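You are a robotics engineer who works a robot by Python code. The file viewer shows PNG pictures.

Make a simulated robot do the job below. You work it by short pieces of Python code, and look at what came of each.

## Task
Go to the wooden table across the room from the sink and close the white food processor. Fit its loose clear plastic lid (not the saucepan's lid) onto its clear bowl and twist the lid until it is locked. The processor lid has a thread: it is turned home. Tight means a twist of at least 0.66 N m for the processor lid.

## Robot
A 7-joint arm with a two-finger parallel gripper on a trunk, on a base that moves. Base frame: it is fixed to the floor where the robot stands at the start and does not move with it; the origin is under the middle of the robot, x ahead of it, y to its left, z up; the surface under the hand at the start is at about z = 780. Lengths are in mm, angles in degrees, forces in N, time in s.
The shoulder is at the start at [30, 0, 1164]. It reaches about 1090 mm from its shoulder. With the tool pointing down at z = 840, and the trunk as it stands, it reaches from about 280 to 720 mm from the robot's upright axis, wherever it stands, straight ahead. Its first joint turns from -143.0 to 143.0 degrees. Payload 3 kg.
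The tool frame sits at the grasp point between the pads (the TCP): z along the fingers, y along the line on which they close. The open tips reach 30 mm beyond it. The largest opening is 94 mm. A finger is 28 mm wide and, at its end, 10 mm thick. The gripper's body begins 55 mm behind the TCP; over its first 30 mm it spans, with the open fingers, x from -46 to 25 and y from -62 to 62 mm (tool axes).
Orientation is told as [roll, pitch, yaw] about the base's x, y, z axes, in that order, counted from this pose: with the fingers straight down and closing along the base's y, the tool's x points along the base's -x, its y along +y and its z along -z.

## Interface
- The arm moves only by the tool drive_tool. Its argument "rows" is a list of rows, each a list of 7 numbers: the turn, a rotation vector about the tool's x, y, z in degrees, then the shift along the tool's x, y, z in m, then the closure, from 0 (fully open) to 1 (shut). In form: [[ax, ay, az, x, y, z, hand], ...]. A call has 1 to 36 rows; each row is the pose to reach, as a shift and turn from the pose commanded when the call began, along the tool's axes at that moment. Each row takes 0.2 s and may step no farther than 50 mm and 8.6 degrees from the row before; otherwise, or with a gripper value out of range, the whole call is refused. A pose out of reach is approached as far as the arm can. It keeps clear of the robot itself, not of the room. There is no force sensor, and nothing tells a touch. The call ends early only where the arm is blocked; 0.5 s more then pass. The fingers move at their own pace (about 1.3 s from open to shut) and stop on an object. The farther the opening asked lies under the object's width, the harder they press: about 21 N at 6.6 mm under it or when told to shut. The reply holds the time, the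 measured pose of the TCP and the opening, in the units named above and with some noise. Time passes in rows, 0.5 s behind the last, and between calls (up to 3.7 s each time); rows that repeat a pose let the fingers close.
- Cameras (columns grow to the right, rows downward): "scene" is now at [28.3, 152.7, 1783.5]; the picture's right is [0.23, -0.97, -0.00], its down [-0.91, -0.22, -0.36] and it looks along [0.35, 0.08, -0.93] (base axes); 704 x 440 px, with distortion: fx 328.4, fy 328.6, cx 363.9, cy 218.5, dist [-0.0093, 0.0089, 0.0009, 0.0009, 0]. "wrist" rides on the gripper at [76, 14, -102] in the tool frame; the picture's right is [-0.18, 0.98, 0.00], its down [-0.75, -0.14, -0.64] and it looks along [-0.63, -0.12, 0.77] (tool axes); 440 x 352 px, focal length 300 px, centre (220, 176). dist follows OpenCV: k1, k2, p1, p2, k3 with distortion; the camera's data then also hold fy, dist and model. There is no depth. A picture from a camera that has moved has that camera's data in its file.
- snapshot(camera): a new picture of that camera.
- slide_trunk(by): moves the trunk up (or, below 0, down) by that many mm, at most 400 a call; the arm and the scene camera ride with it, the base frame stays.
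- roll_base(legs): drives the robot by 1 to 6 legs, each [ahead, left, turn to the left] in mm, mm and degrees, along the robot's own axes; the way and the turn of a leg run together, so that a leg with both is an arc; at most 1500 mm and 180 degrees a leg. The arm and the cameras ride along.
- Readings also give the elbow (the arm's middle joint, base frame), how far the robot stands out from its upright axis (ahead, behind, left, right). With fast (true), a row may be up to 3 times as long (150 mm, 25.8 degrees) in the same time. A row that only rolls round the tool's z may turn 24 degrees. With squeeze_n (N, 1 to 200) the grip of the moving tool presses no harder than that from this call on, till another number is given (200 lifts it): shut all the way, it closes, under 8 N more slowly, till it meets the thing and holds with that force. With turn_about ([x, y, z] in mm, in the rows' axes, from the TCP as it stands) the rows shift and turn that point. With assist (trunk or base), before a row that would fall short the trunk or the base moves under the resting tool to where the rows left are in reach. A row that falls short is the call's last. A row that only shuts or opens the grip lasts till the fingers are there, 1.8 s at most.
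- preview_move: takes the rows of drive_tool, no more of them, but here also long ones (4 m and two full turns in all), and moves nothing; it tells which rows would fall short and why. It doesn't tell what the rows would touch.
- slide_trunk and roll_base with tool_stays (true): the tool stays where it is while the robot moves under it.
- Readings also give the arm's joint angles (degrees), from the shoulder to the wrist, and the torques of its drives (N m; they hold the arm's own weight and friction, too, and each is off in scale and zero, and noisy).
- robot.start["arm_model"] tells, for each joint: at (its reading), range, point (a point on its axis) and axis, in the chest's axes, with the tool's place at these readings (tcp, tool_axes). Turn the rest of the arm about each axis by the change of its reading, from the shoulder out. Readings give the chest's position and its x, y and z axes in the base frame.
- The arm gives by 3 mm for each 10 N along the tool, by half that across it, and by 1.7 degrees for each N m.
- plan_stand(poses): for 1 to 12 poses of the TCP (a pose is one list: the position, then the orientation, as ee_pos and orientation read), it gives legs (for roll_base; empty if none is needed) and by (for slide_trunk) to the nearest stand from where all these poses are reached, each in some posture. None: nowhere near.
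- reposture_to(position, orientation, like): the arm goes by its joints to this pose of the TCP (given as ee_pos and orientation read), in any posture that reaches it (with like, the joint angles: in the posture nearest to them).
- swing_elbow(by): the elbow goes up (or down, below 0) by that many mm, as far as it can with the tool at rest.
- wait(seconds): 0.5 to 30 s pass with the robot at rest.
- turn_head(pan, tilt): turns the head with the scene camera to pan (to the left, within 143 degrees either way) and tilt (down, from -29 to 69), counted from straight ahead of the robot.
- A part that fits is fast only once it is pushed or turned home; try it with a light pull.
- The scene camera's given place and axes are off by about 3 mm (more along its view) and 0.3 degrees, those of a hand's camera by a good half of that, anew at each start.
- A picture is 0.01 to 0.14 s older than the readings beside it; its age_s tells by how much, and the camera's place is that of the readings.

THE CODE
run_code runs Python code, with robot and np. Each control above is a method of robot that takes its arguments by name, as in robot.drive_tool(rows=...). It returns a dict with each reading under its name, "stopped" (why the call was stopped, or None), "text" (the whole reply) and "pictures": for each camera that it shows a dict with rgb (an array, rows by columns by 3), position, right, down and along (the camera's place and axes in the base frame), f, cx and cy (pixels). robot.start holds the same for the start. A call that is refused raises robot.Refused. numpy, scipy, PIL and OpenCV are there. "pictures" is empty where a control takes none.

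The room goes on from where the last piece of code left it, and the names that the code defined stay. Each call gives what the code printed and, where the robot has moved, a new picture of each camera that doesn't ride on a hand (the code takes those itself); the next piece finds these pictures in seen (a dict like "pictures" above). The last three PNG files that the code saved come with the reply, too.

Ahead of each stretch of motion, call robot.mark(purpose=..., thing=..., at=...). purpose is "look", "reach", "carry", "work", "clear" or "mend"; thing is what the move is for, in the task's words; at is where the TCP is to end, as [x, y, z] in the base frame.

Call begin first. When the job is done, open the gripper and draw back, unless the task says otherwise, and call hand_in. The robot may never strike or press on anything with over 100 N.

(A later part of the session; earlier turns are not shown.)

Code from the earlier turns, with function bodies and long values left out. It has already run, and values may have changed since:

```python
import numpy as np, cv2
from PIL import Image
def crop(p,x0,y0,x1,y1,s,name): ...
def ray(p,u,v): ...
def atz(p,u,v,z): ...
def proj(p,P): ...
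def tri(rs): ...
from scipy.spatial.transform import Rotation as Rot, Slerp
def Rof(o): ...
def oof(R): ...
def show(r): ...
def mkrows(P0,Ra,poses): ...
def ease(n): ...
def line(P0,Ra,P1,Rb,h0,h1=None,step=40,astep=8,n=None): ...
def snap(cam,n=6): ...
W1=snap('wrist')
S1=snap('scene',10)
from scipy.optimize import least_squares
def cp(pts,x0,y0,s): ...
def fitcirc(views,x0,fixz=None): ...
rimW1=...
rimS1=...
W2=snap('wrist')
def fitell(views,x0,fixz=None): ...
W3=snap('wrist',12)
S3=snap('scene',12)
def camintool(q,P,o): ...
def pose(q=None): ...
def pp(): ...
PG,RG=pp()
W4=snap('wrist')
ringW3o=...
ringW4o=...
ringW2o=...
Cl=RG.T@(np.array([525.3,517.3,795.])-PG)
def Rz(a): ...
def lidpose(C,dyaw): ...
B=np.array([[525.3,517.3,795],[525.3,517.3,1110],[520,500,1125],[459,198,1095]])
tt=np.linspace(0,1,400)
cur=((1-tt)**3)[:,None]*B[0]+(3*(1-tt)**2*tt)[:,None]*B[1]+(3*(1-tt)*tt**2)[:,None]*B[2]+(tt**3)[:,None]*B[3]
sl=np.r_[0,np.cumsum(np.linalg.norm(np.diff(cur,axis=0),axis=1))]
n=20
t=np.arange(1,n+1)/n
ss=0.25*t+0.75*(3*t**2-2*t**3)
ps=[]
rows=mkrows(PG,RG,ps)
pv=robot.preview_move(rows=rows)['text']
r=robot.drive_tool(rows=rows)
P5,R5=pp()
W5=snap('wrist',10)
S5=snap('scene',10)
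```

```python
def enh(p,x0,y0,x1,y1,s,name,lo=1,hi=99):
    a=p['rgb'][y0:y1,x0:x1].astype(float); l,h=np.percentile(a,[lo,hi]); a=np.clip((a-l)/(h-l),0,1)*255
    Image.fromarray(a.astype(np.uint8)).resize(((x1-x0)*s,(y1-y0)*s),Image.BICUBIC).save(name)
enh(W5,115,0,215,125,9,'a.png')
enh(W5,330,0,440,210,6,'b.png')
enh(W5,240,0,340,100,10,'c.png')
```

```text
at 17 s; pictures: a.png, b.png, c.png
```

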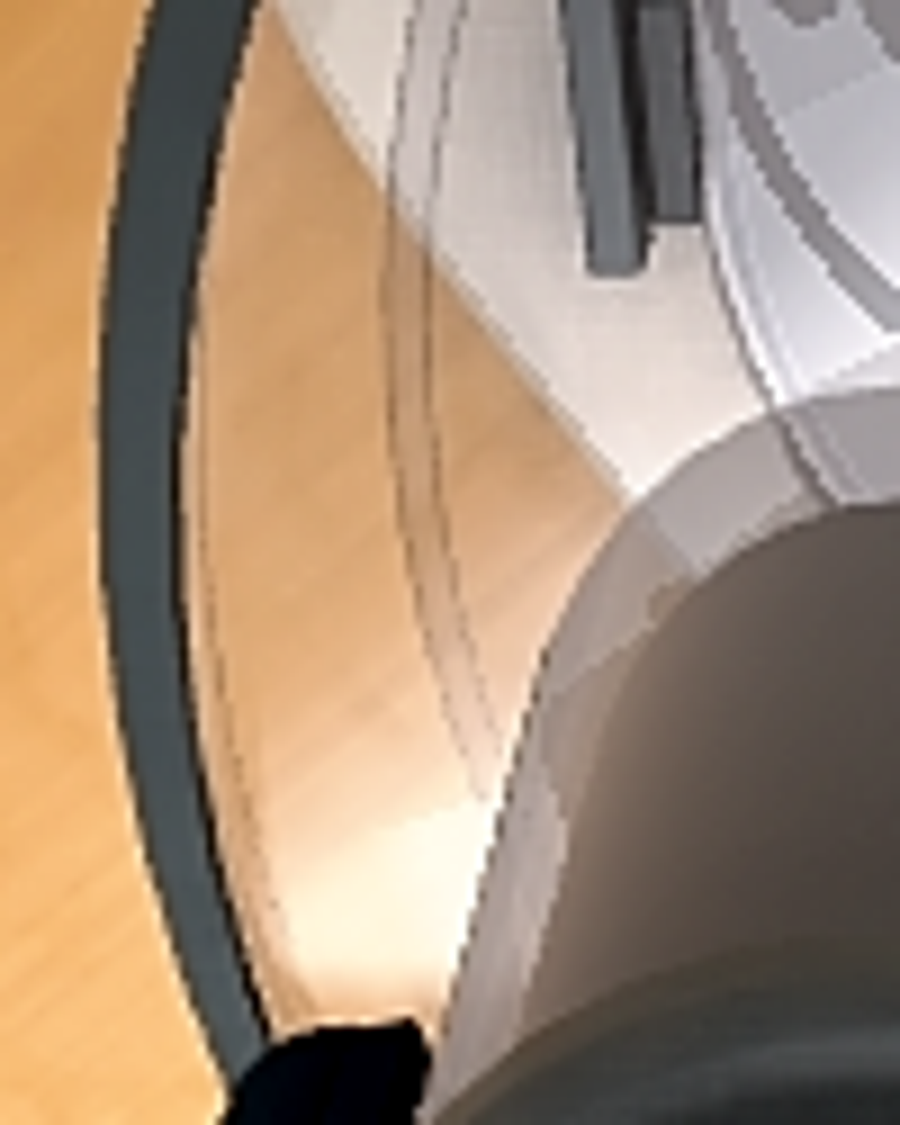

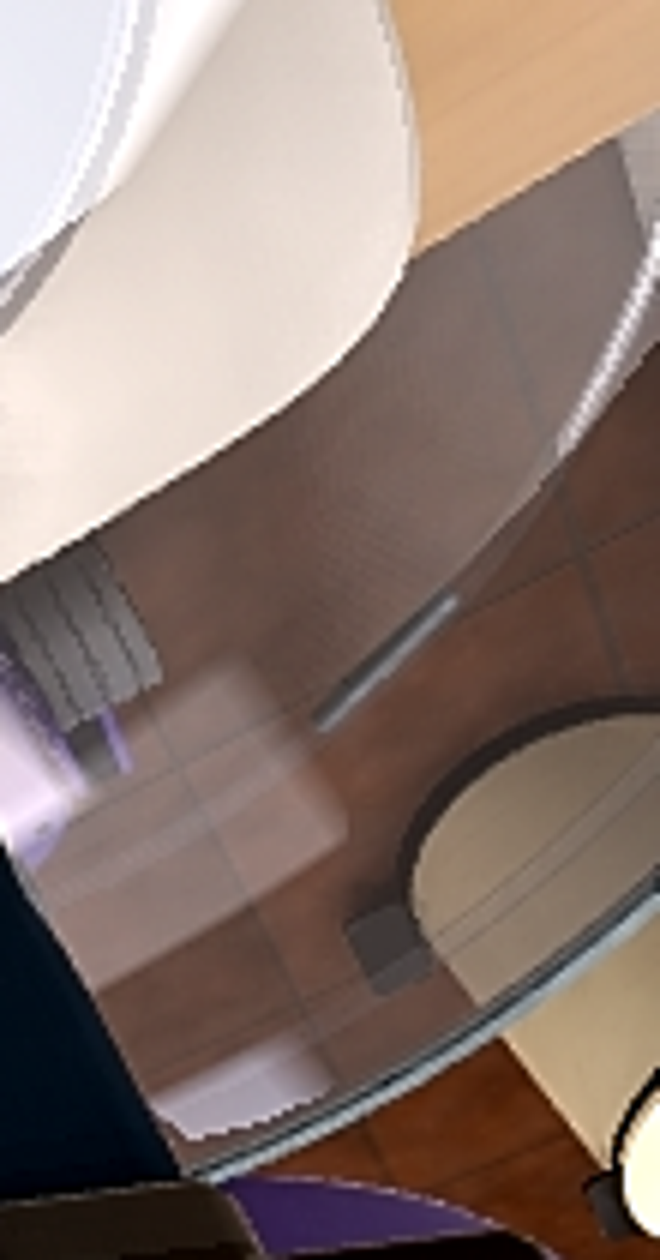

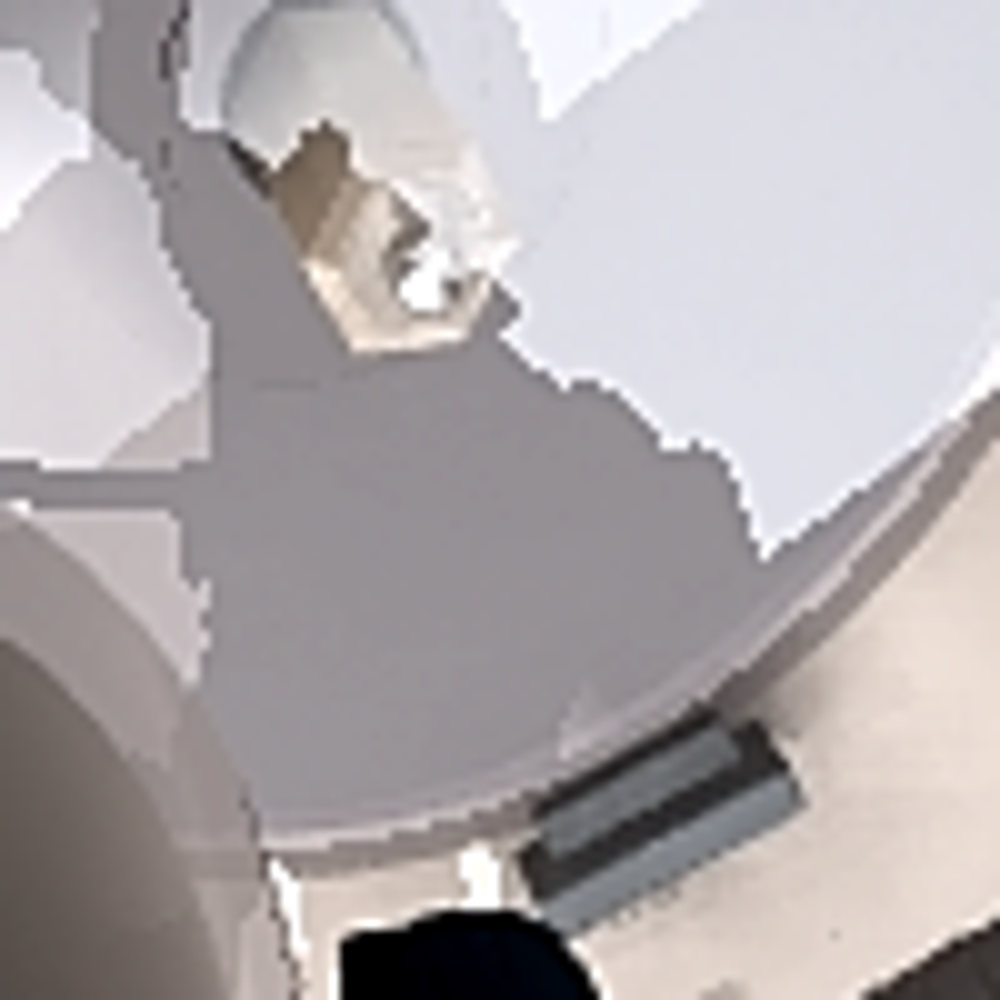

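```python
rimW5=cp([(440,10),(415,160),(404,300),(410,450),(430,580),(465,710)],115,0,9)+cp([(655,255),(615,350),(570,440),(510,522),(450,590),(310,720),(180,825),(60,895)],330,0,6)
print('W1+W5',fitcirc([(W1,rimW1,1),(W5,rimW5,1)],[459,198,1038,93]))
for z in (1034,1038,1042,1046):
    print(z,[fitcirc([(q,pts,1)],[459,198,1038,93],fixz=z) for q,pts in ((W1,rimW1),(W5,rimW5))])
print('spindle',tri([ray(W1,*cp([(610,548)],170,20,7)[0]),ray(W5,*cp([(425,275)],240,0,10)[0])]))
print('lug',tri([ray(W1,*cp([(1197,382)],170,20,7)[0]),ray(W5,*cp([(385,663)],330,0,6)[0])]))
rimS3=cp([(235,272),(290,200),(360,157),(470,130),(560,148),(660,190),(740,265),(795,350),(818,450),(800,545),(740,620),(640,670),(520,678),(420,645),(330,585),(262,510),(225,435)],440,145,8)
print('scene',fitcirc([(S1,rimS1,1),(S3,rimS3,1)],[459,198,1038,93]))
print('lid ring centre now',P5+R5@Cl)
ringW5o=ringW4o
print('lid ring now',fitcirc([(W5,ringW5o,1)],[459,198,1095,99],fixz=(P5+R5@Cl)[2]))
# skirt bottom lines
sk=cp([(195,330),(207,550),(240,760),(290,960)],115,0,9)
sk2=cp([(655,745),(560,835),(440,930),(300,1010),(200,1055)],330,0,6)
sk3=cp([(655,778),(570,855),(450,945),(310,1028)],330,0,6)
C=P5+R5@Cl
for z in (1076,1080,1084):
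    print(z,[np.round([np.linalg.norm(atz(W5,u,v,z)[:2]-C[:2]) for u,v in pts],1) for pts in (sk,sk2,sk3)])
```

```text
W1+W5 (array([ 458.7,  194.2, 1048.1,   90.7]), np.float64(0.68))
1034 [(array([ 457.7,  203. , 2193.8,   95.4]), np.float64(0.36)), (array([ 453.6,  193.2, -118.1,   96.5]), np.float64(0.69))]
1038 [(array([ 457.9,  200.6, 1038. ,   94.2]), np.float64(0.36)), (array([ 455.2,  193.2, 1038. ,   94.7]), np.float64(0.67))]
1042 [(array([  458.1,   198.1, -2429.5,    93. ]), np.float64(0.35)), (array([ 456.8,  193.3, -117.9,   93. ]), np.float64(0.66))]
1046 [(array([ 458.3,  195.7, 1046.8,   91.7]), np.float64(0.35)), (array([ 458.4,  193.4, 1038. ,   91.2]), np.float64(0.65))]
spindle (array([458.12065615, 193.66594845, 981.12581938]), [np.float64(0.31196904038960993), np.float64(0.31196904038969203)])
lug (array([ 374.21306318,  153.05026676, 1042.91583298]), [np.float64(0.0010496012409690642), np.float64(0.0010496012408862637)])
scene (array([ 450.7,  195.4, 1043. ,   92.7]), np.float64(0.84))
lid ring centre now [ 456.29893006  198.12380392 1095.30226211]
lid ring now (array([ 455.8,  198.9, 1109.1,   98.7]), np.float64(0.32))
1076 [array([97.7, 97.2, 97.2, 98.1]), array([102.8, 102.3, 101.8, 100. ,  98.8]), array([106.1, 105.6, 104.8, 103.6])]
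1080 [array([96.9, 96.2, 96. , 96.7]), array([98.9, 98.3, 97.7, 95.9, 94.6]), array([102.1, 101.6, 100.6,  99.4])]
1084 [array([96.1, 95.3, 94.9, 95.2]), array([95.1, 94.3, 93.6, 91.7, 90.5]), array([98.2, 97.5, 96.4, 95.2])]
at 17 s; pictures: none, as the robot has not moved
```

```python
up_t=RG.T@np.array([0,0,1.])
print('lid up now',R5@up_t)
Cl=R5.T@(np.array([456.0,198.5,1095.3])-P5)
P6,R6=lidpose([458.5,194,1066],36)
robot.mark(purpose='carry',thing='clear plastic lid onto the food processor bowl',at=P6.tolist())
r=robot.drive_tool(rows=mkrows(P5,R5,line(P5,R5,P6,R6,1.0,n=4))); show(r)
P6m,R6m=pp(); print('cmd',P6,'ring',P6m+R6m@Cl,'up',R6m@up_t)
W6=snap('wrist',10); crop(W6,0,0,440,352,3,'w.png')
enh(W6,115,0,215,125,9,'a.png')
enh(W6,330,0,440,210,6,'b.png')
```

```text
lid up now [ 0.0023331  -0.00412798  0.99998876]
stopped None
t 18.4
ee_pos [481.1, 239.4, 1119.3]
orientation [0.0, 0.3, 154.7]
opening 52.9
joint angles [-2.4, 10.5, 17.1, 27.7, -45.6, 14.0, -134.7]
joint torques [-0.77, -15.8, -3.22, -2.53, -0.12, -0.32, 0.12]
robot x, y, heading [4.7, 299.5, -0.1]
chest position [3.6, 298.8, 1250.5]
pose [ 480.8  239.5 1120.3] [-5.0000e-02  2.2000e-01  1.5487e+02]
cmd [ 480.75912663  237.95177227 1120.83476292] ring [ 458.45895108  195.51627135 1065.55898399] up [1.94412202e-03 6.00346669e-04 9.99997930e-01]
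at 18 s; pictures: scene, w.png, a.png, b.png
```

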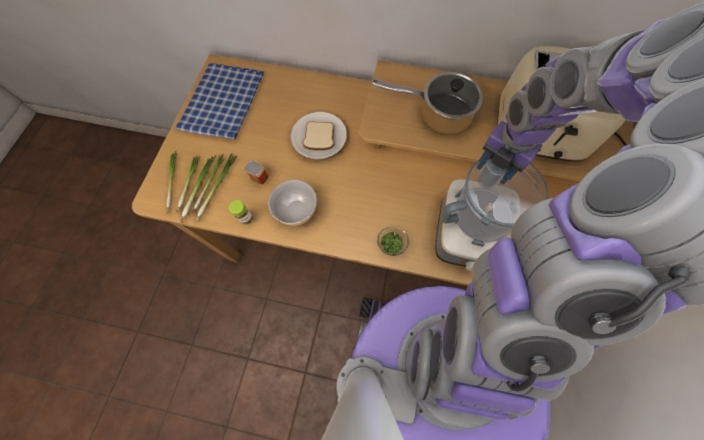

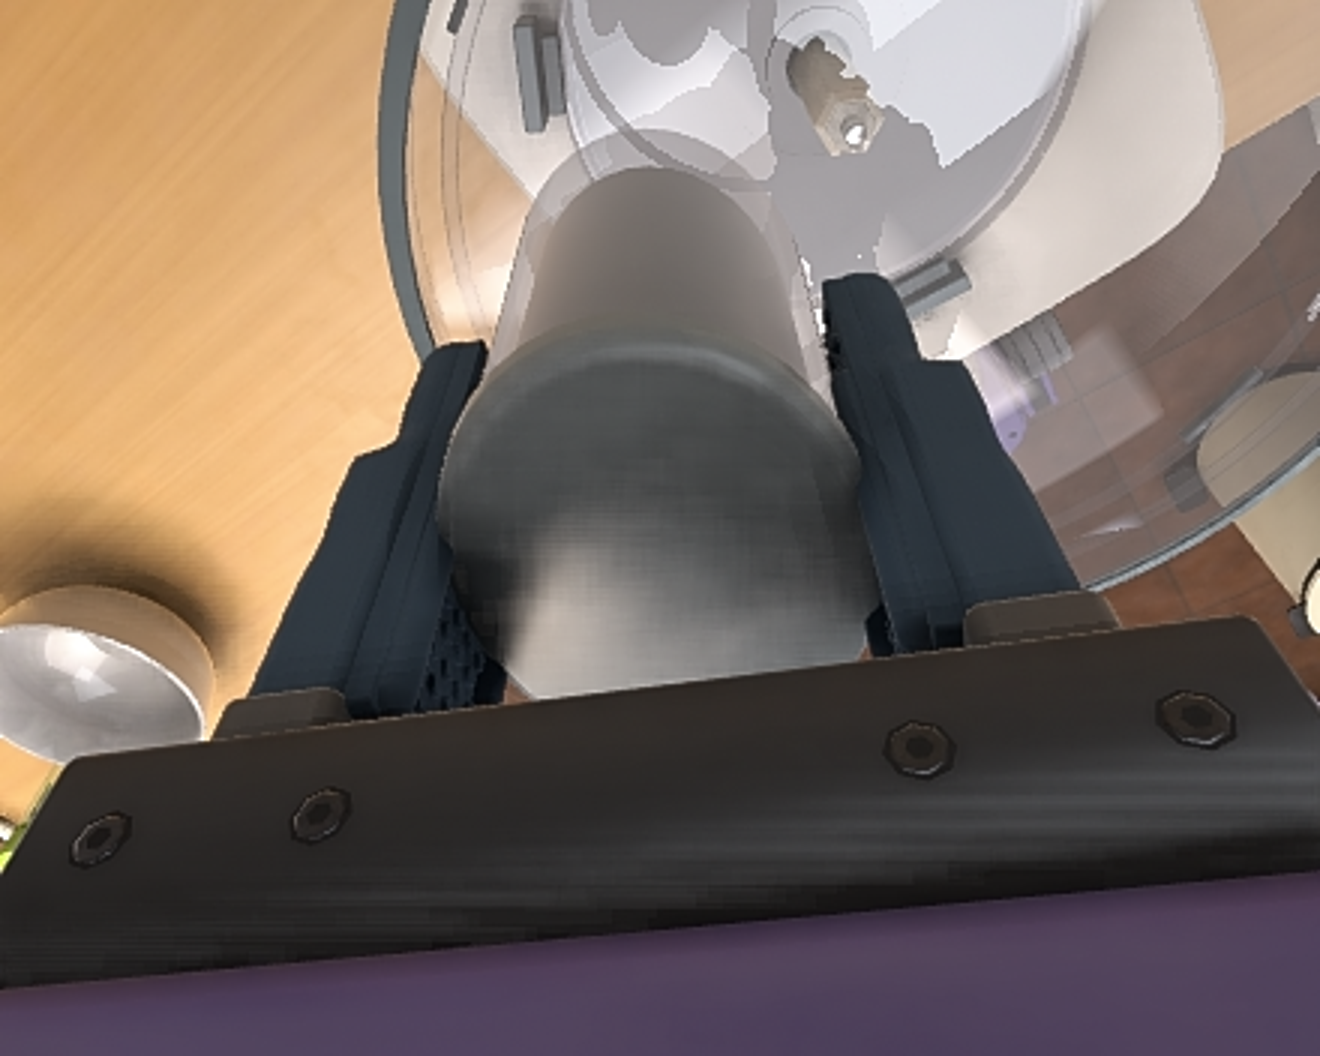

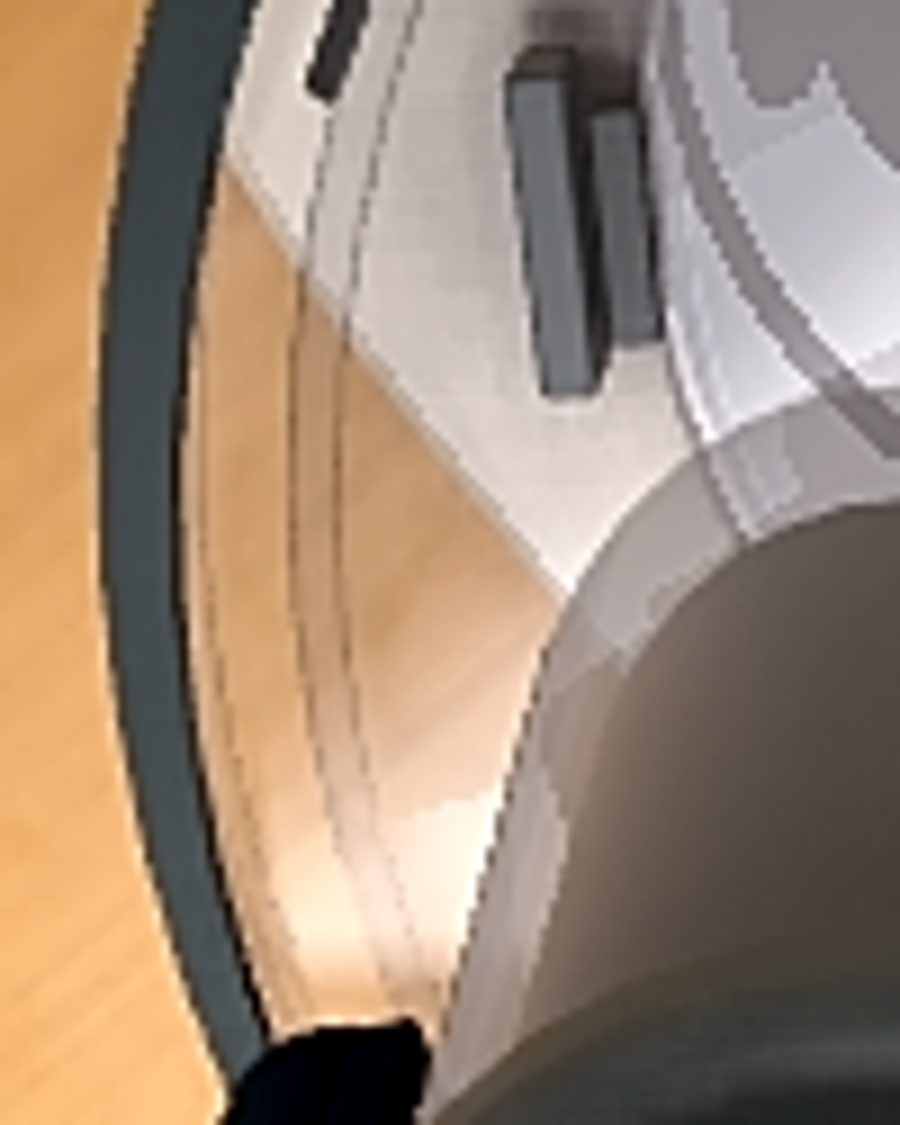

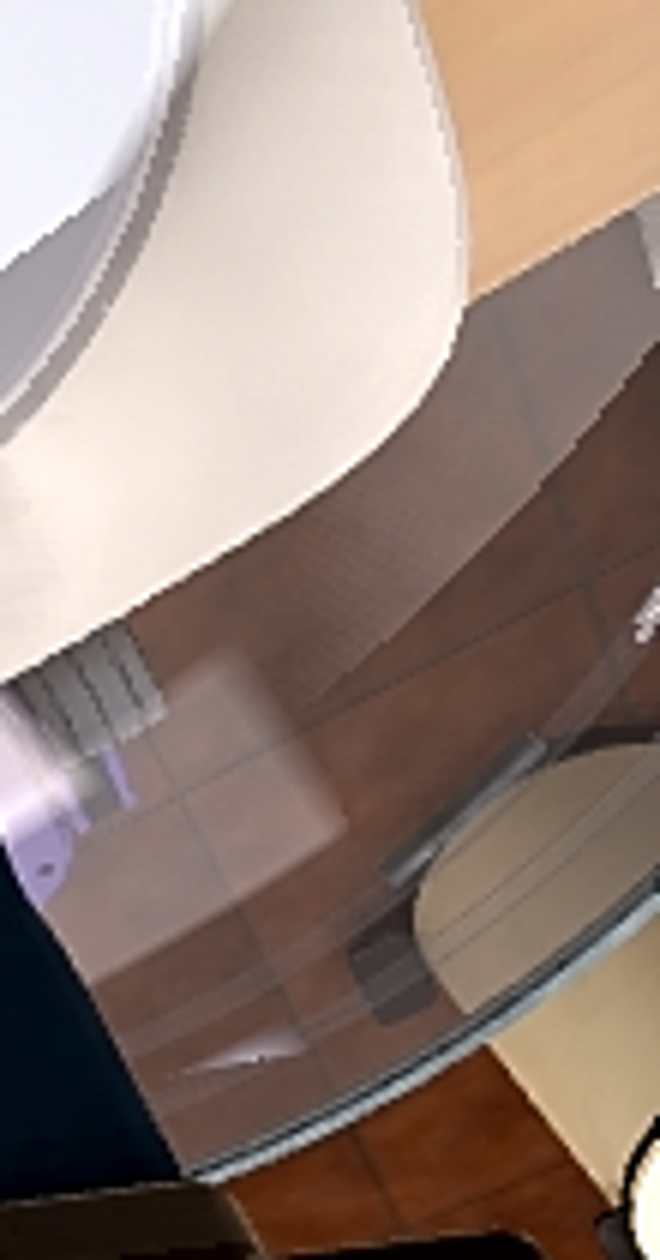

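```python
rimW6=cp([(395,15),(345,170),(323,320),(315,480),(322,620),(345,760),(380,895),(415,1000)],115,0,9)+cp([(650,612),(600,680),(555,733),(470,805),(385,875),(260,965),(140,1040)],330,0,6)
print('W1+W5+W6',fitcirc([(W1,rimW1,1),(W5,rimW5,1),(W6,rimW6,1)],[459,198,1038,93]))
print('W5+W6',fitcirc([(W5,rimW5,1),(W6,rimW6,1)],[459,198,1038,93]))
for z in (1044,1046,1048):
    print(z,fitcirc([(W6,rimW6,1)],[459,198,1038,93],fixz=z))
print('spindle',tri([ray(W1,*cp([(610,548)],170,20,7)[0]),ray(W5,*cp([(425,275)],240,0,10)[0]),ray(W6,853/3,130/3)]))
C=P6m+R6m@Cl
for dz in (-2,0,2): print('ring',dz,fitcirc([(W6,ringW5o,1)],[459,198,1095,99],fixz=C[2]+dz))
for z in (1050,1052,1054,1056):
    print(z,fitcirc([(W6,sk+sk3,1)],[459,198,1095,99],fixz=z))
```

```text
W1+W5+W6 (array([ 458.7,  194.5, 1047.2,   90.7]), np.float64(0.87))
W5+W6 (array([ 455.5,  193.9, 1039.3,   94.2]), np.float64(0.72))
1044 (array([ 457.4,  194.9, 1038. ,   91.5]), np.float64(0.61))
1046 (array([ 458.3,  194.9, 1038. ,   90.5]), np.float64(0.61))
1048 (array([ 459.3,  194.8, 1038. ,   89.5]), np.float64(0.6))
spindle (array([458.01722212, 194.27892755, 979.94343683]), [np.float64(0.36797546153467764), np.float64(0.7154151808364896), np.float64(0.6768920538355854)])
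ring -2 (array([ 457.3,  195.6, 1095.1,  100. ]), np.float64(0.31))
ring 0 (array([ 458.4,  195.5, -112.8,   98.8]), np.float64(0.31))
ring 2 (array([ 459.4,  195.5, 1122.8,   97.5]), np.float64(0.31))
1050 (array([ 459.1,  190.3, 1095. ,  100. ]), np.float64(0.41))
1052 (array([ 460.1,  190.4, 1151.3,   98.8]), np.float64(0.41))
1054 (array([ 461.1,  190.4, 1099.7,   97.7]), np.float64(0.4))
1056 (array([ 462. ,  190.4, 1095. ,   96.5]), np.float64(0.4))
at 18 s; pictures: none, as the robot has not moved
```

```python
Pc,Rc=P6.copy(),R6.copy()   # commanded pose as I track it
def go(P1,R1,n,h=1.0,**kw):
    global Pc,Rc,r
    r=robot.drive_tool(rows=mkrows(Pc,Rc,line(Pc,Rc,P1,R1,h,n=n)),**kw); Pc,Rc=np.array(P1,float),R1; show(r)
    return rep()
def rep():
    P,R=pose()
    print('pose',np.round(P,1),np.round(oof(R),2),'| cmd',np.round(Pc,1),np.round(oof(Rc),2))
    print('err',np.round(P-Pc,1),'rot',np.round(Rot.from_matrix(R@Rc.T).as_rotvec(degrees=True),2),'ring',np.round(P+R@Cl,1))
    return P,R
P7=Pc+[-0.2,-1.0,-15]
robot.mark(purpose='carry',thing='clear plastic lid onto the food processor bowl',at=P7.tolist())
go(P7,Rc,4)
W7=snap('wrist',10); crop(W7,0,0,440,352,3,'w.png')
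enh(W7,115,0,215,125,9,'a.png')
enh(W7,330,0,440,210,6,'b.png')
```

```text
stopped None
t 19.6
ee_pos [481.3, 238.5, 1104.5]
orientation [0.1, 0.3, 154.7]
opening 53.0
joint angles [-1.8, 11.1, 16.6, 27.9, -45.9, 13.1, -134.2]
joint torques [0.15, -14.88, -2.16, -3.31, -0.19, -0.25, 0.1]
robot x, y, heading [4.6, 299.5, -0.1]
chest position [3.7, 298.8, 1250.5]
pose [ 481.4  238.7 1105.5] [-9.0000e-02  2.9000e-01  1.5476e+02] | cmd [ 480.6  237.  1105.8] [-1.2000e-01  3.0000e-01  1.5483e+02]
err [ 0.9  1.7 -0.3] rot [-0.02  0.03 -0.07] ring [ 459.1  194.7 1050.7]
at 20 s; pictures: scene, w.png, a.png, b.png
```

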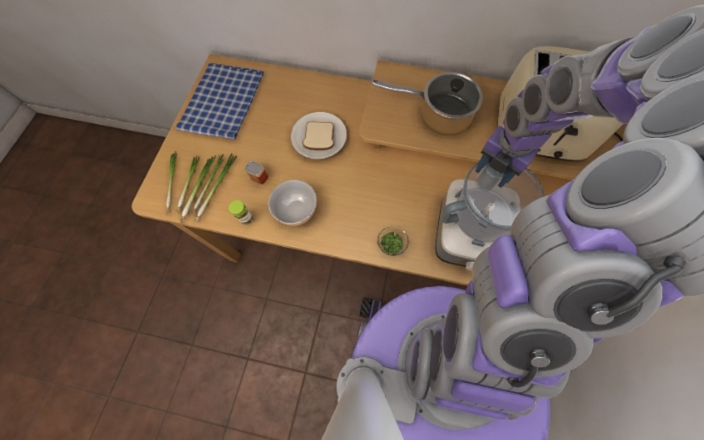

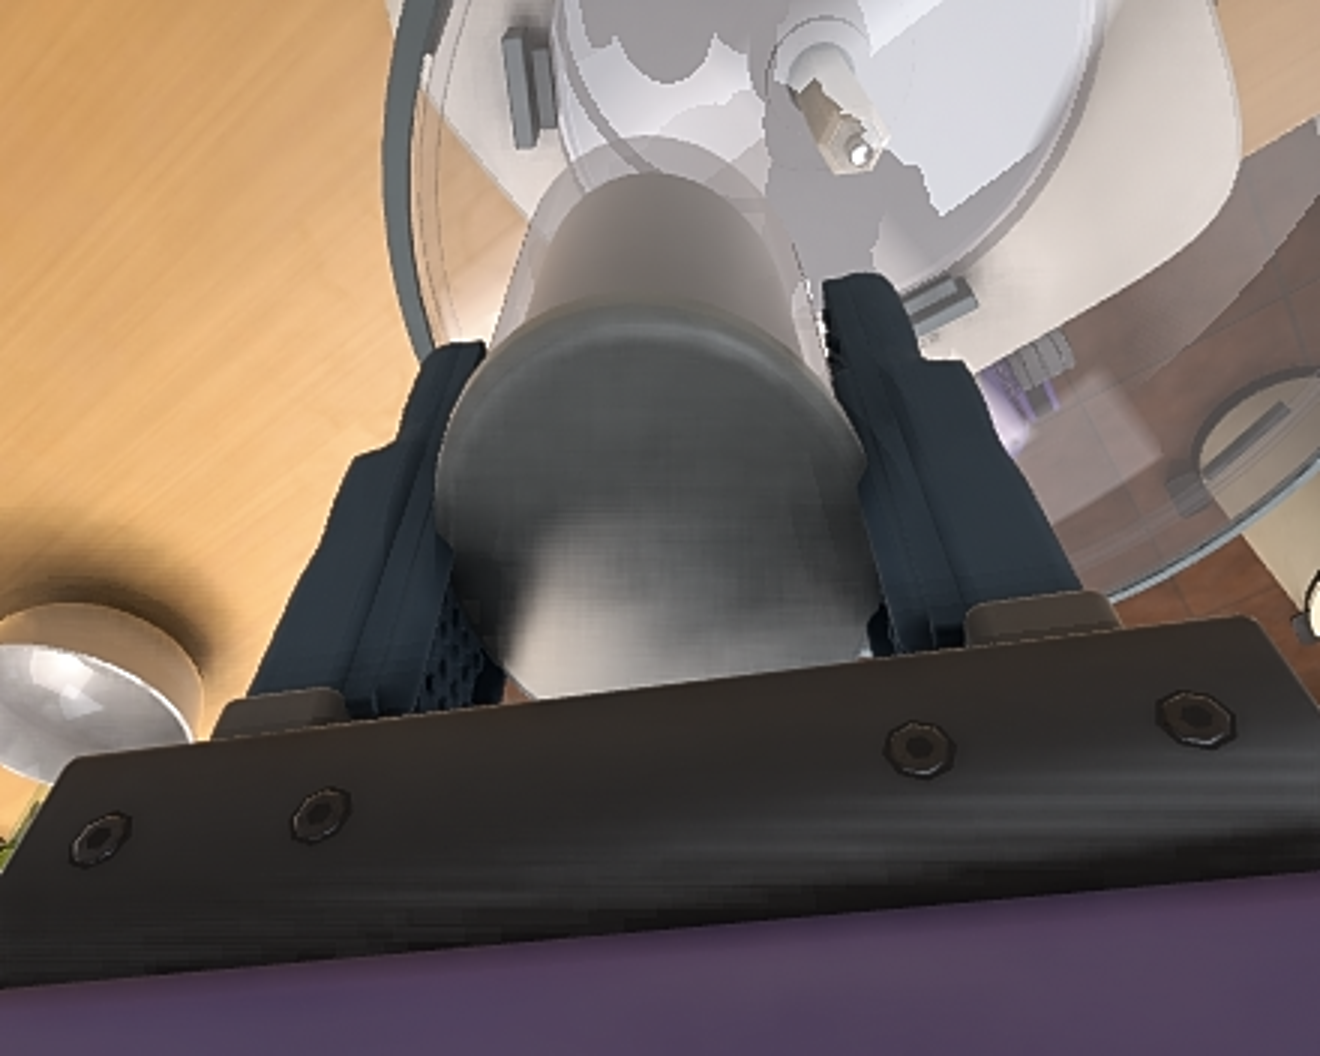

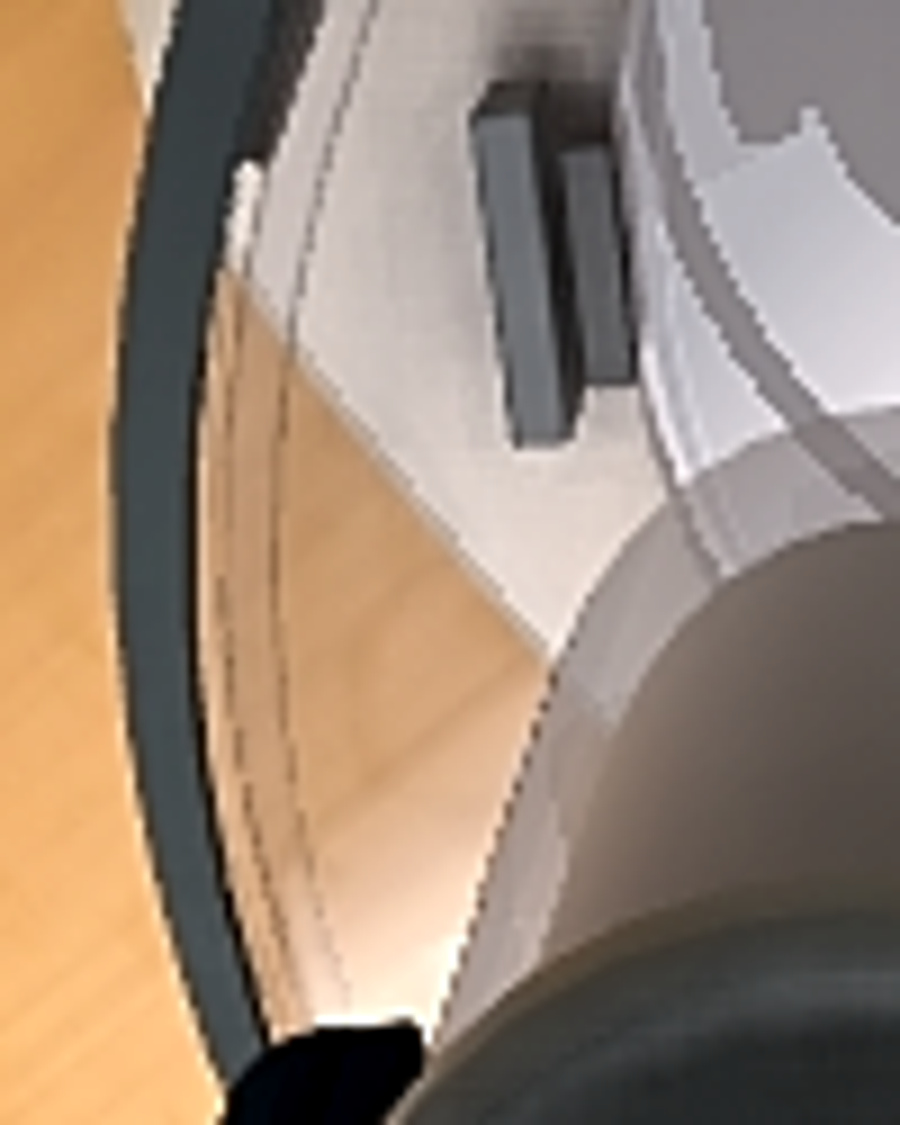

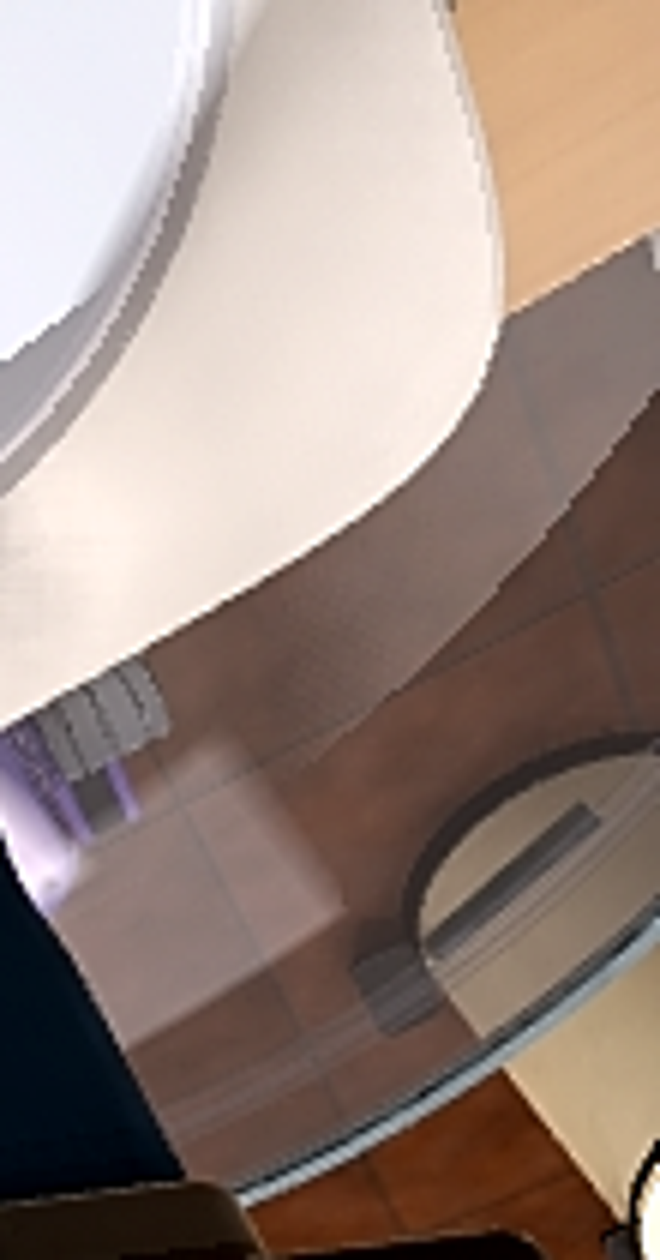

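```python
a=np.hstack([W6['rgb'][0:240,115:300],W7['rgb'][0:240,115:300]])
Image.fromarray(a).resize((a.shape[1]*4,a.shape[0]*4),Image.BICUBIC).save('a.png')
S7=snap('scene',12); S6=seen['scene']
crop(S7,440,140,560,260,9,'s.png')
```

```text
at 20 s; pictures: a.png, s.png
```

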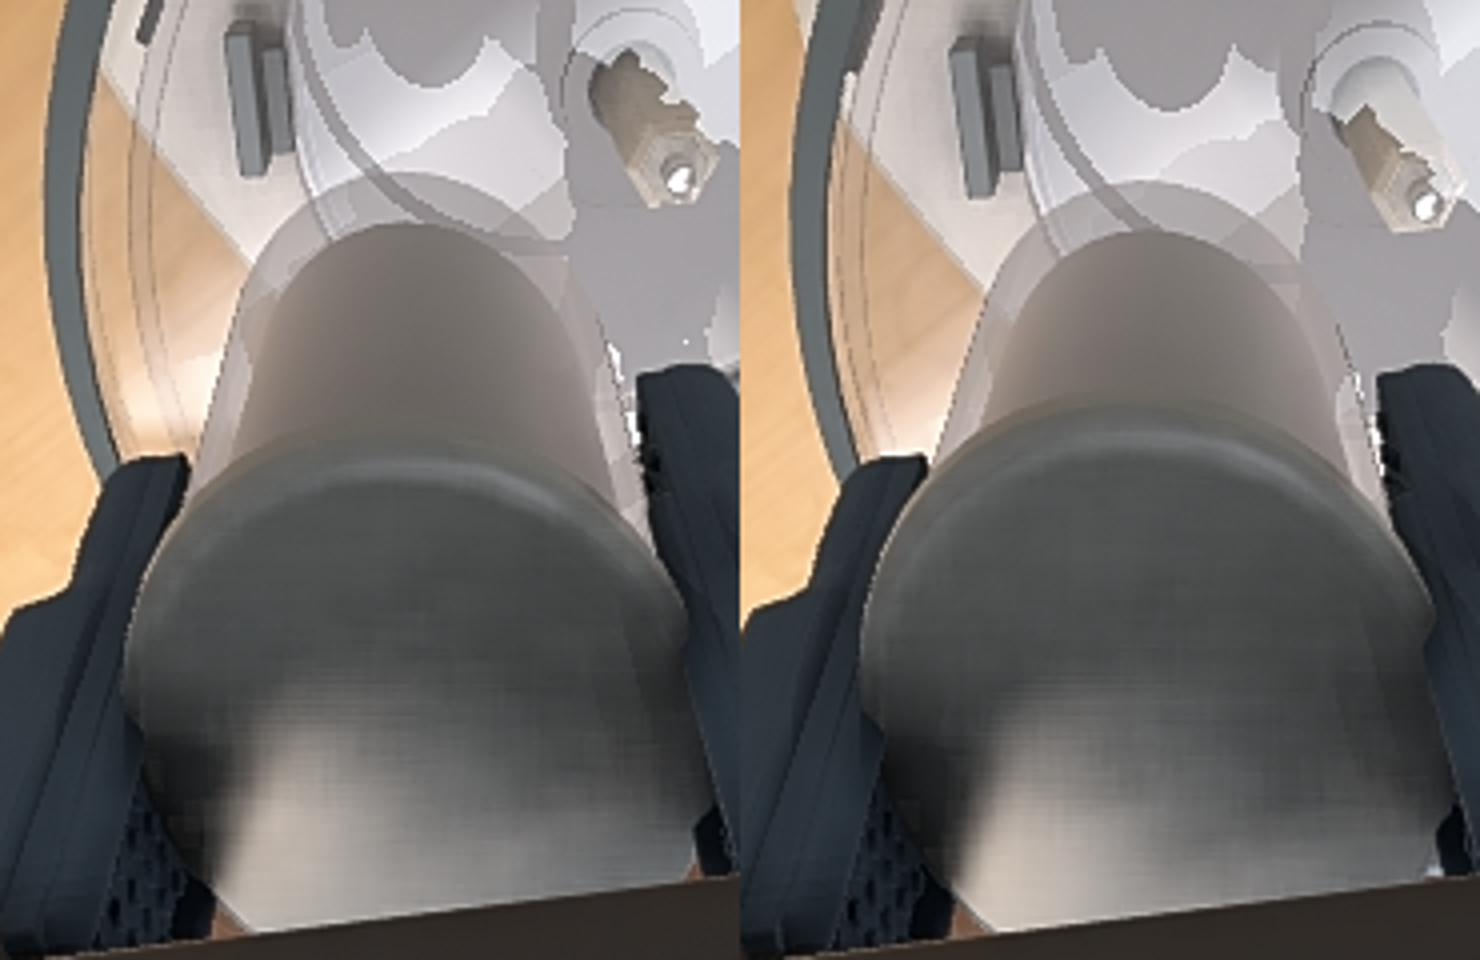

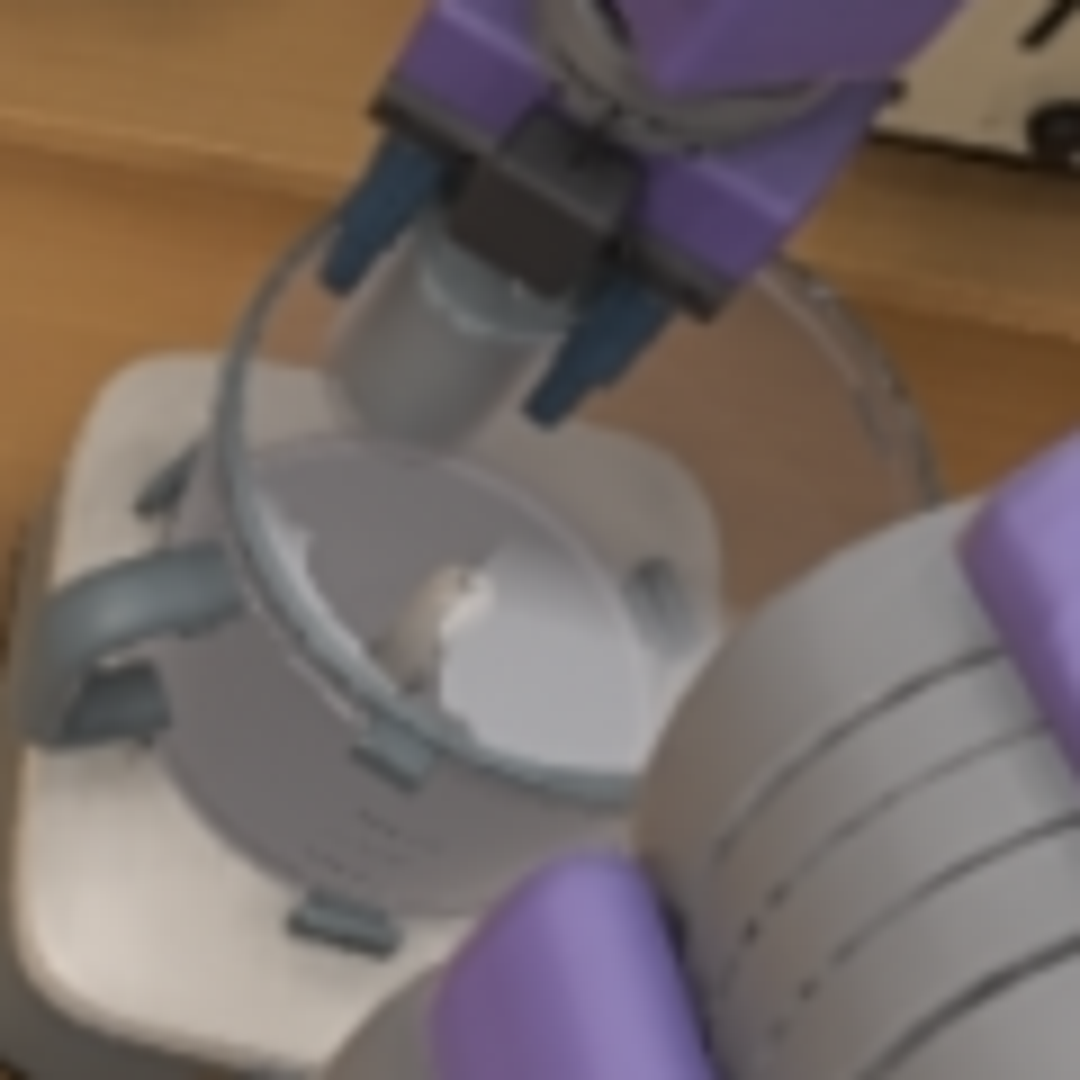

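```python
from scipy.ndimage import map_coordinates, gaussian_filter
def prof(img,p,nrm,L=6,st=0.1):
    s=np.arange(-L,L+st/2,st); t=np.array([-nrm[1],nrm[0]])
    out=[]
    for c in range(3):
        v=0
        for k in (-1.5,-0.75,0,0.75,1.5):
            xy=p[None]+s[:,None]*nrm[None]+k*t[None]-0.5
            v=v+map_coordinates(img[...,c].astype(float),[xy[:,1],xy[:,0]],order=1,mode='nearest')
        out.append(v/5)
    return s,np.array(out).T
# model in the lid frame (origin ring centre, axes = base axes at W6)
P6m,R6m=pose(W6); C6=P6m+R6m@Cl
def tomodel(pts,dz): return np.array([R6m.T@(atz(W6,u,v,C6[2]+dz)-P6m) for u,v in pts])
curves6=dict(
 ringL=(cp([(150,5),(118,130),(102,300),(97,480),(104,640),(128,790),(170,940),(218,1075)],115,0,9),0),
 ringR=(cp([(655,908),(570,978),(480,1040),(380,1100),(280,1150)],330,0,6),0),
 base=(cp([(290,218),(340,183),(405,171),(470,183),(530,222)],115,0,4),12),
 push=(cp([(300,268),(350,233),(405,222),(460,234),(510,268)],115,0,4),14),
 cap=(cp([(250,520),(320,480),(405,466),(490,485),(560,530)],115,0,4),75),
 capL=(cp([(165,545),(137,600),(125,660)],115,0,4),73))
curves7=dict(
 ringL=cp([(178,5),(142,130),(119,300),(110,480),(114,640),(134,790),(171,940),(216,1075)],115,0,9),
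 ringR=cp([(655,942),(570,1010),(480,1072),(380,1133),(280,1184)],330,0,6),
 base=cp([(295,228),(345,192),(410,180),(475,192),(535,230)],115,0,4),
 push=cp([(305,277),(355,242),(410,231),(465,243),(515,277)],115,0,4),
 cap=cp([(250,495),(320,455),(405,441),(490,459),(560,503)],115,0,4),
 capL=cp([(162,525),(133,580),(121,640)],115,0,4))
def drawpts(q,curves,name):
    im=cv2.resize(q['rgb'][:240,110:440],None,fx=4,fy=4,interpolation=cv2.INTER_CUBIC)
    for pts in curves:
        for u,v in pts: cv2.circle(im,(int((u-110)*4),int(v*4)),2,(255,0,0),-1)
    Image.fromarray(im).save(name)
drawpts(W6,[c[0] for c in curves6.values()],'a.png'); drawpts(W7,curves7.values(),'b.png')
from scipy.interpolate import splprep, splev
def dense(M):
    k=min(2,len(M)-1); u=np.linspace(0,1,len(M))
    co=[np.polyfit(u,M[:,i],min(3,len(M)-1)) for i in range(3)]
    uu=np.linspace(-0.2,1.2,600); return np.array([np.polyval(c,uu) for c in co]).T
model={k:dense(tomodel(*v)) for k,v in curves6.items()}
def fitlid(q,curves,free=(0,1,2,3,4,5)):
    P,R=pose(q)
    def res(y):
        x=np.zeros(6);x[list(free)]=y
        D=Rot.from_rotvec(x[:3],degrees=True).as_matrix();o=[]
        for k,pts in curves.items():
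            uv=proj(q,(model[k]@D.T+x[3:])@R.T+P)
            for pt in pts:
                d=uv-np.array(pt); i=np.argmin((d**2).sum(1)); i=min(max(i,1),len(uv)-2)
                t=uv[i+1]-uv[i-1];t/=np.linalg.norm(t); o.append(t[0]*d[i,1]-t[1]*d[i,0])
        return np.r_[o,0.05*y]
    s=least_squares(res,np.zeros(len(free)),diff_step=None,x_scale=1.0)
    x=np.zeros(6);x[list(free)]=s.x
    D=Rot.from_rotvec(x[:3],degrees=True).as_matrix()
    print('rot',np.round(x[:3],2),'shift',np.round(x[3:],2),'rms',np.round(np.sqrt(np.mean(s.fun**2)),2),'| ring centre',np.round(P+R@(D@Cl+x[3:]),1),'up',np.round(R@D@up_t,4))
    return x
fitlid(W7,curves7); fitlid(W7,curves7,free=(1,3,5))
```

```text
rot [ 0.28 -2.64 -0.82] shift [ 0.7   0.39 -0.35] rms 0.37 | ring centre [ 458.  195. 1051.] up [ 0.0403 -0.0233  0.9989]
rot [ 0.  -2.4  0. ] shift [0.57 0.   0.1 ] rms 0.52 | ring centre [ 457.5  195.5 1050.7] up [ 0.0383 -0.0174  0.9991]
at 20 s; pictures: a.png, b.png
```

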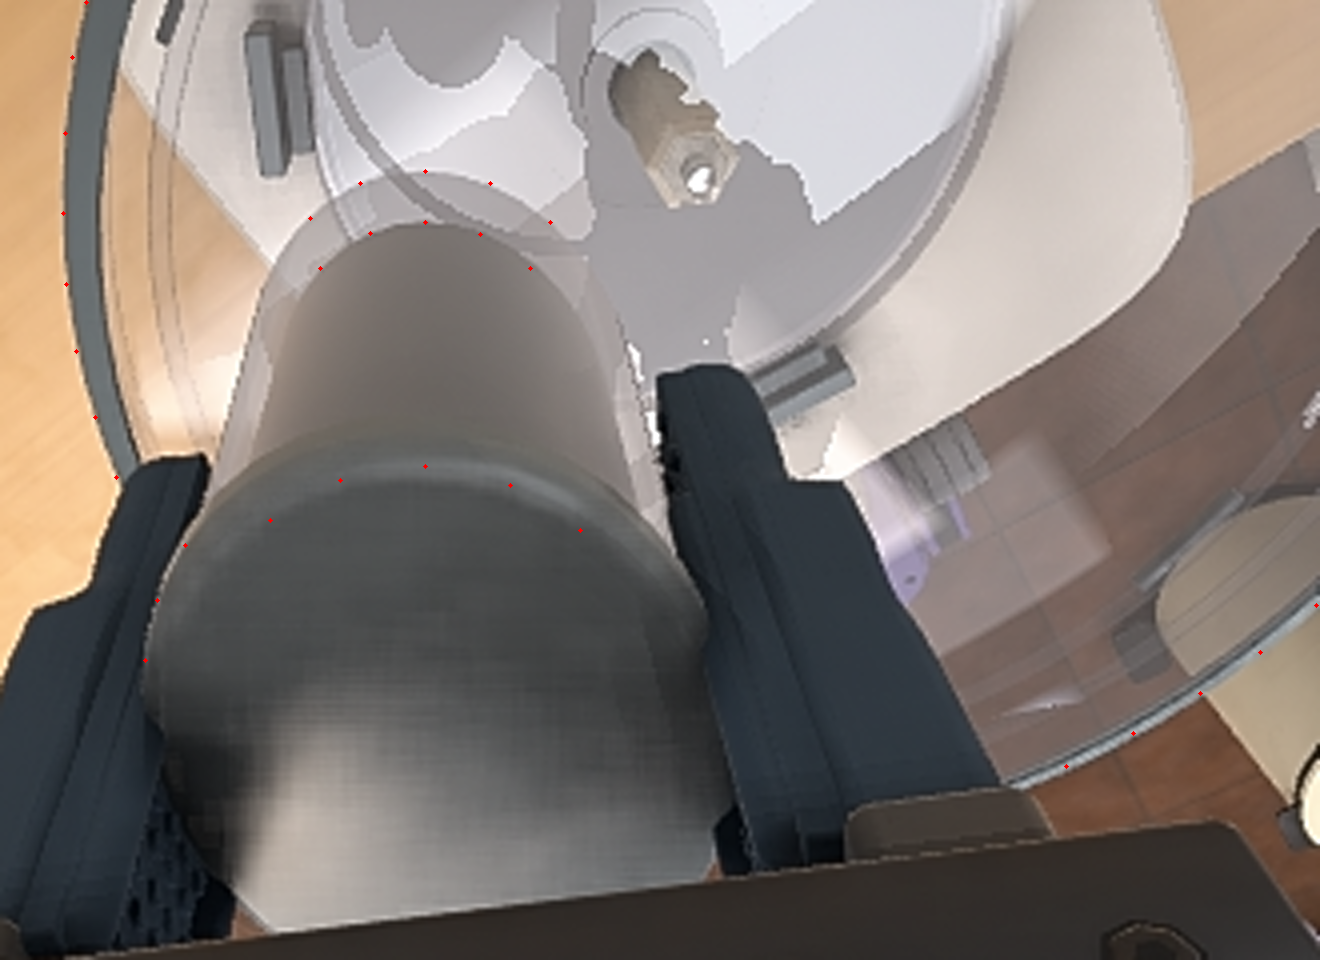

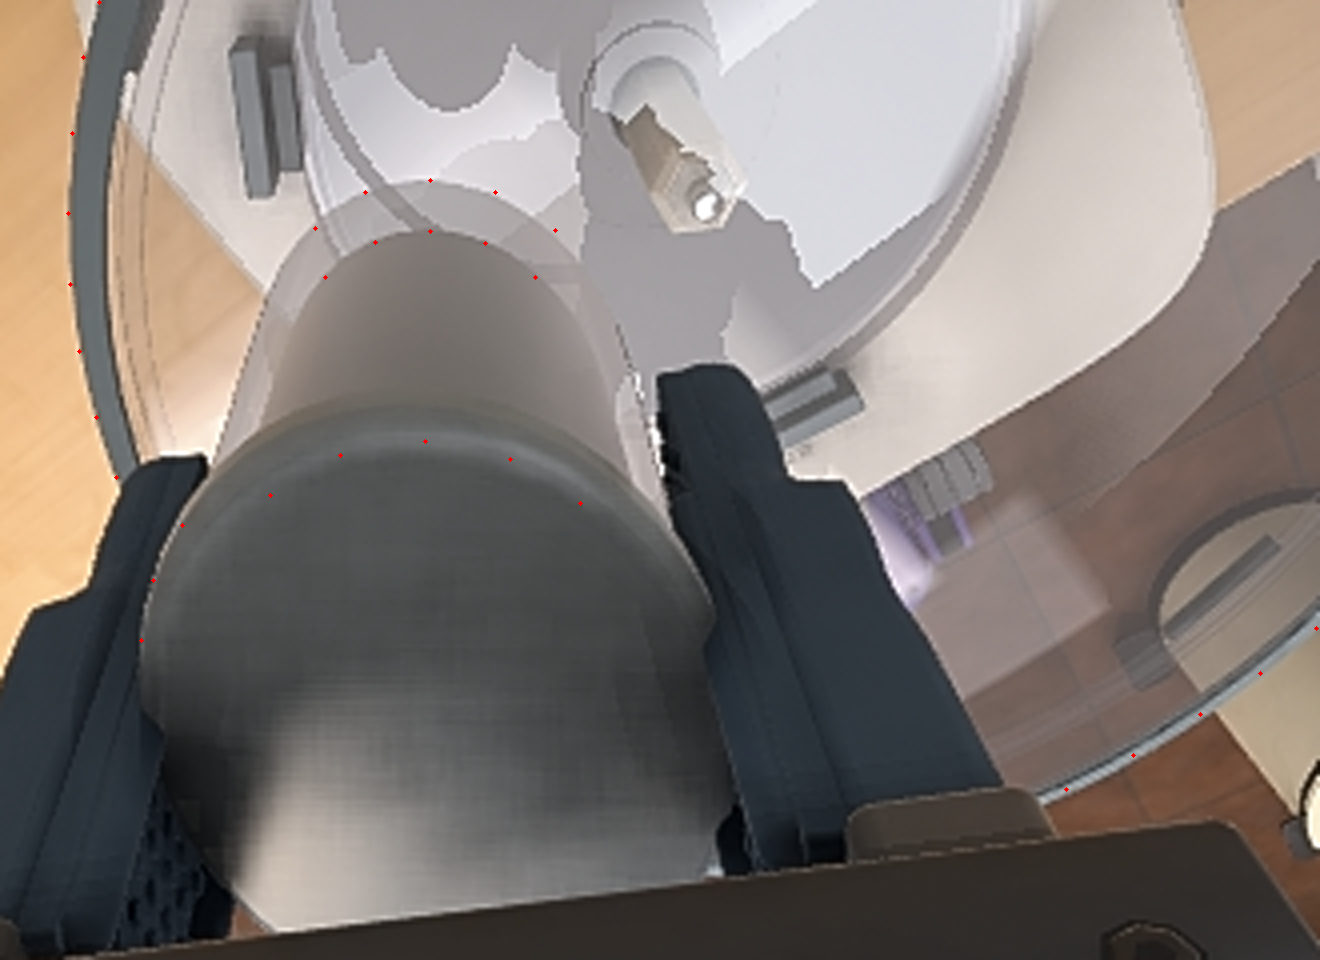

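```python
W7=snap('wrist',25)
def hp(p,x0,y0,x1,y1,s,name,g=5):
    a=p['rgb'].astype(float).mean(2); a=np.log(a+10); d=a-gaussian_filter(a,3)
    d=np.clip(128+g*128*d[y0:y1,x0:x1],0,255).astype(np.uint8)
    Image.fromarray(d).resize(((x1-x0)*s,(y1-y0)*s),Image.BICUBIC).save(name)
hp(W7,345,100,440,205,11,'c.png'); hp(W6,345,100,440,205,11,'b.png'); hp(W5,345,70,440,205,9,'a.png')
```

```text
at 20 s; pictures: c.png, b.png, a.png
```

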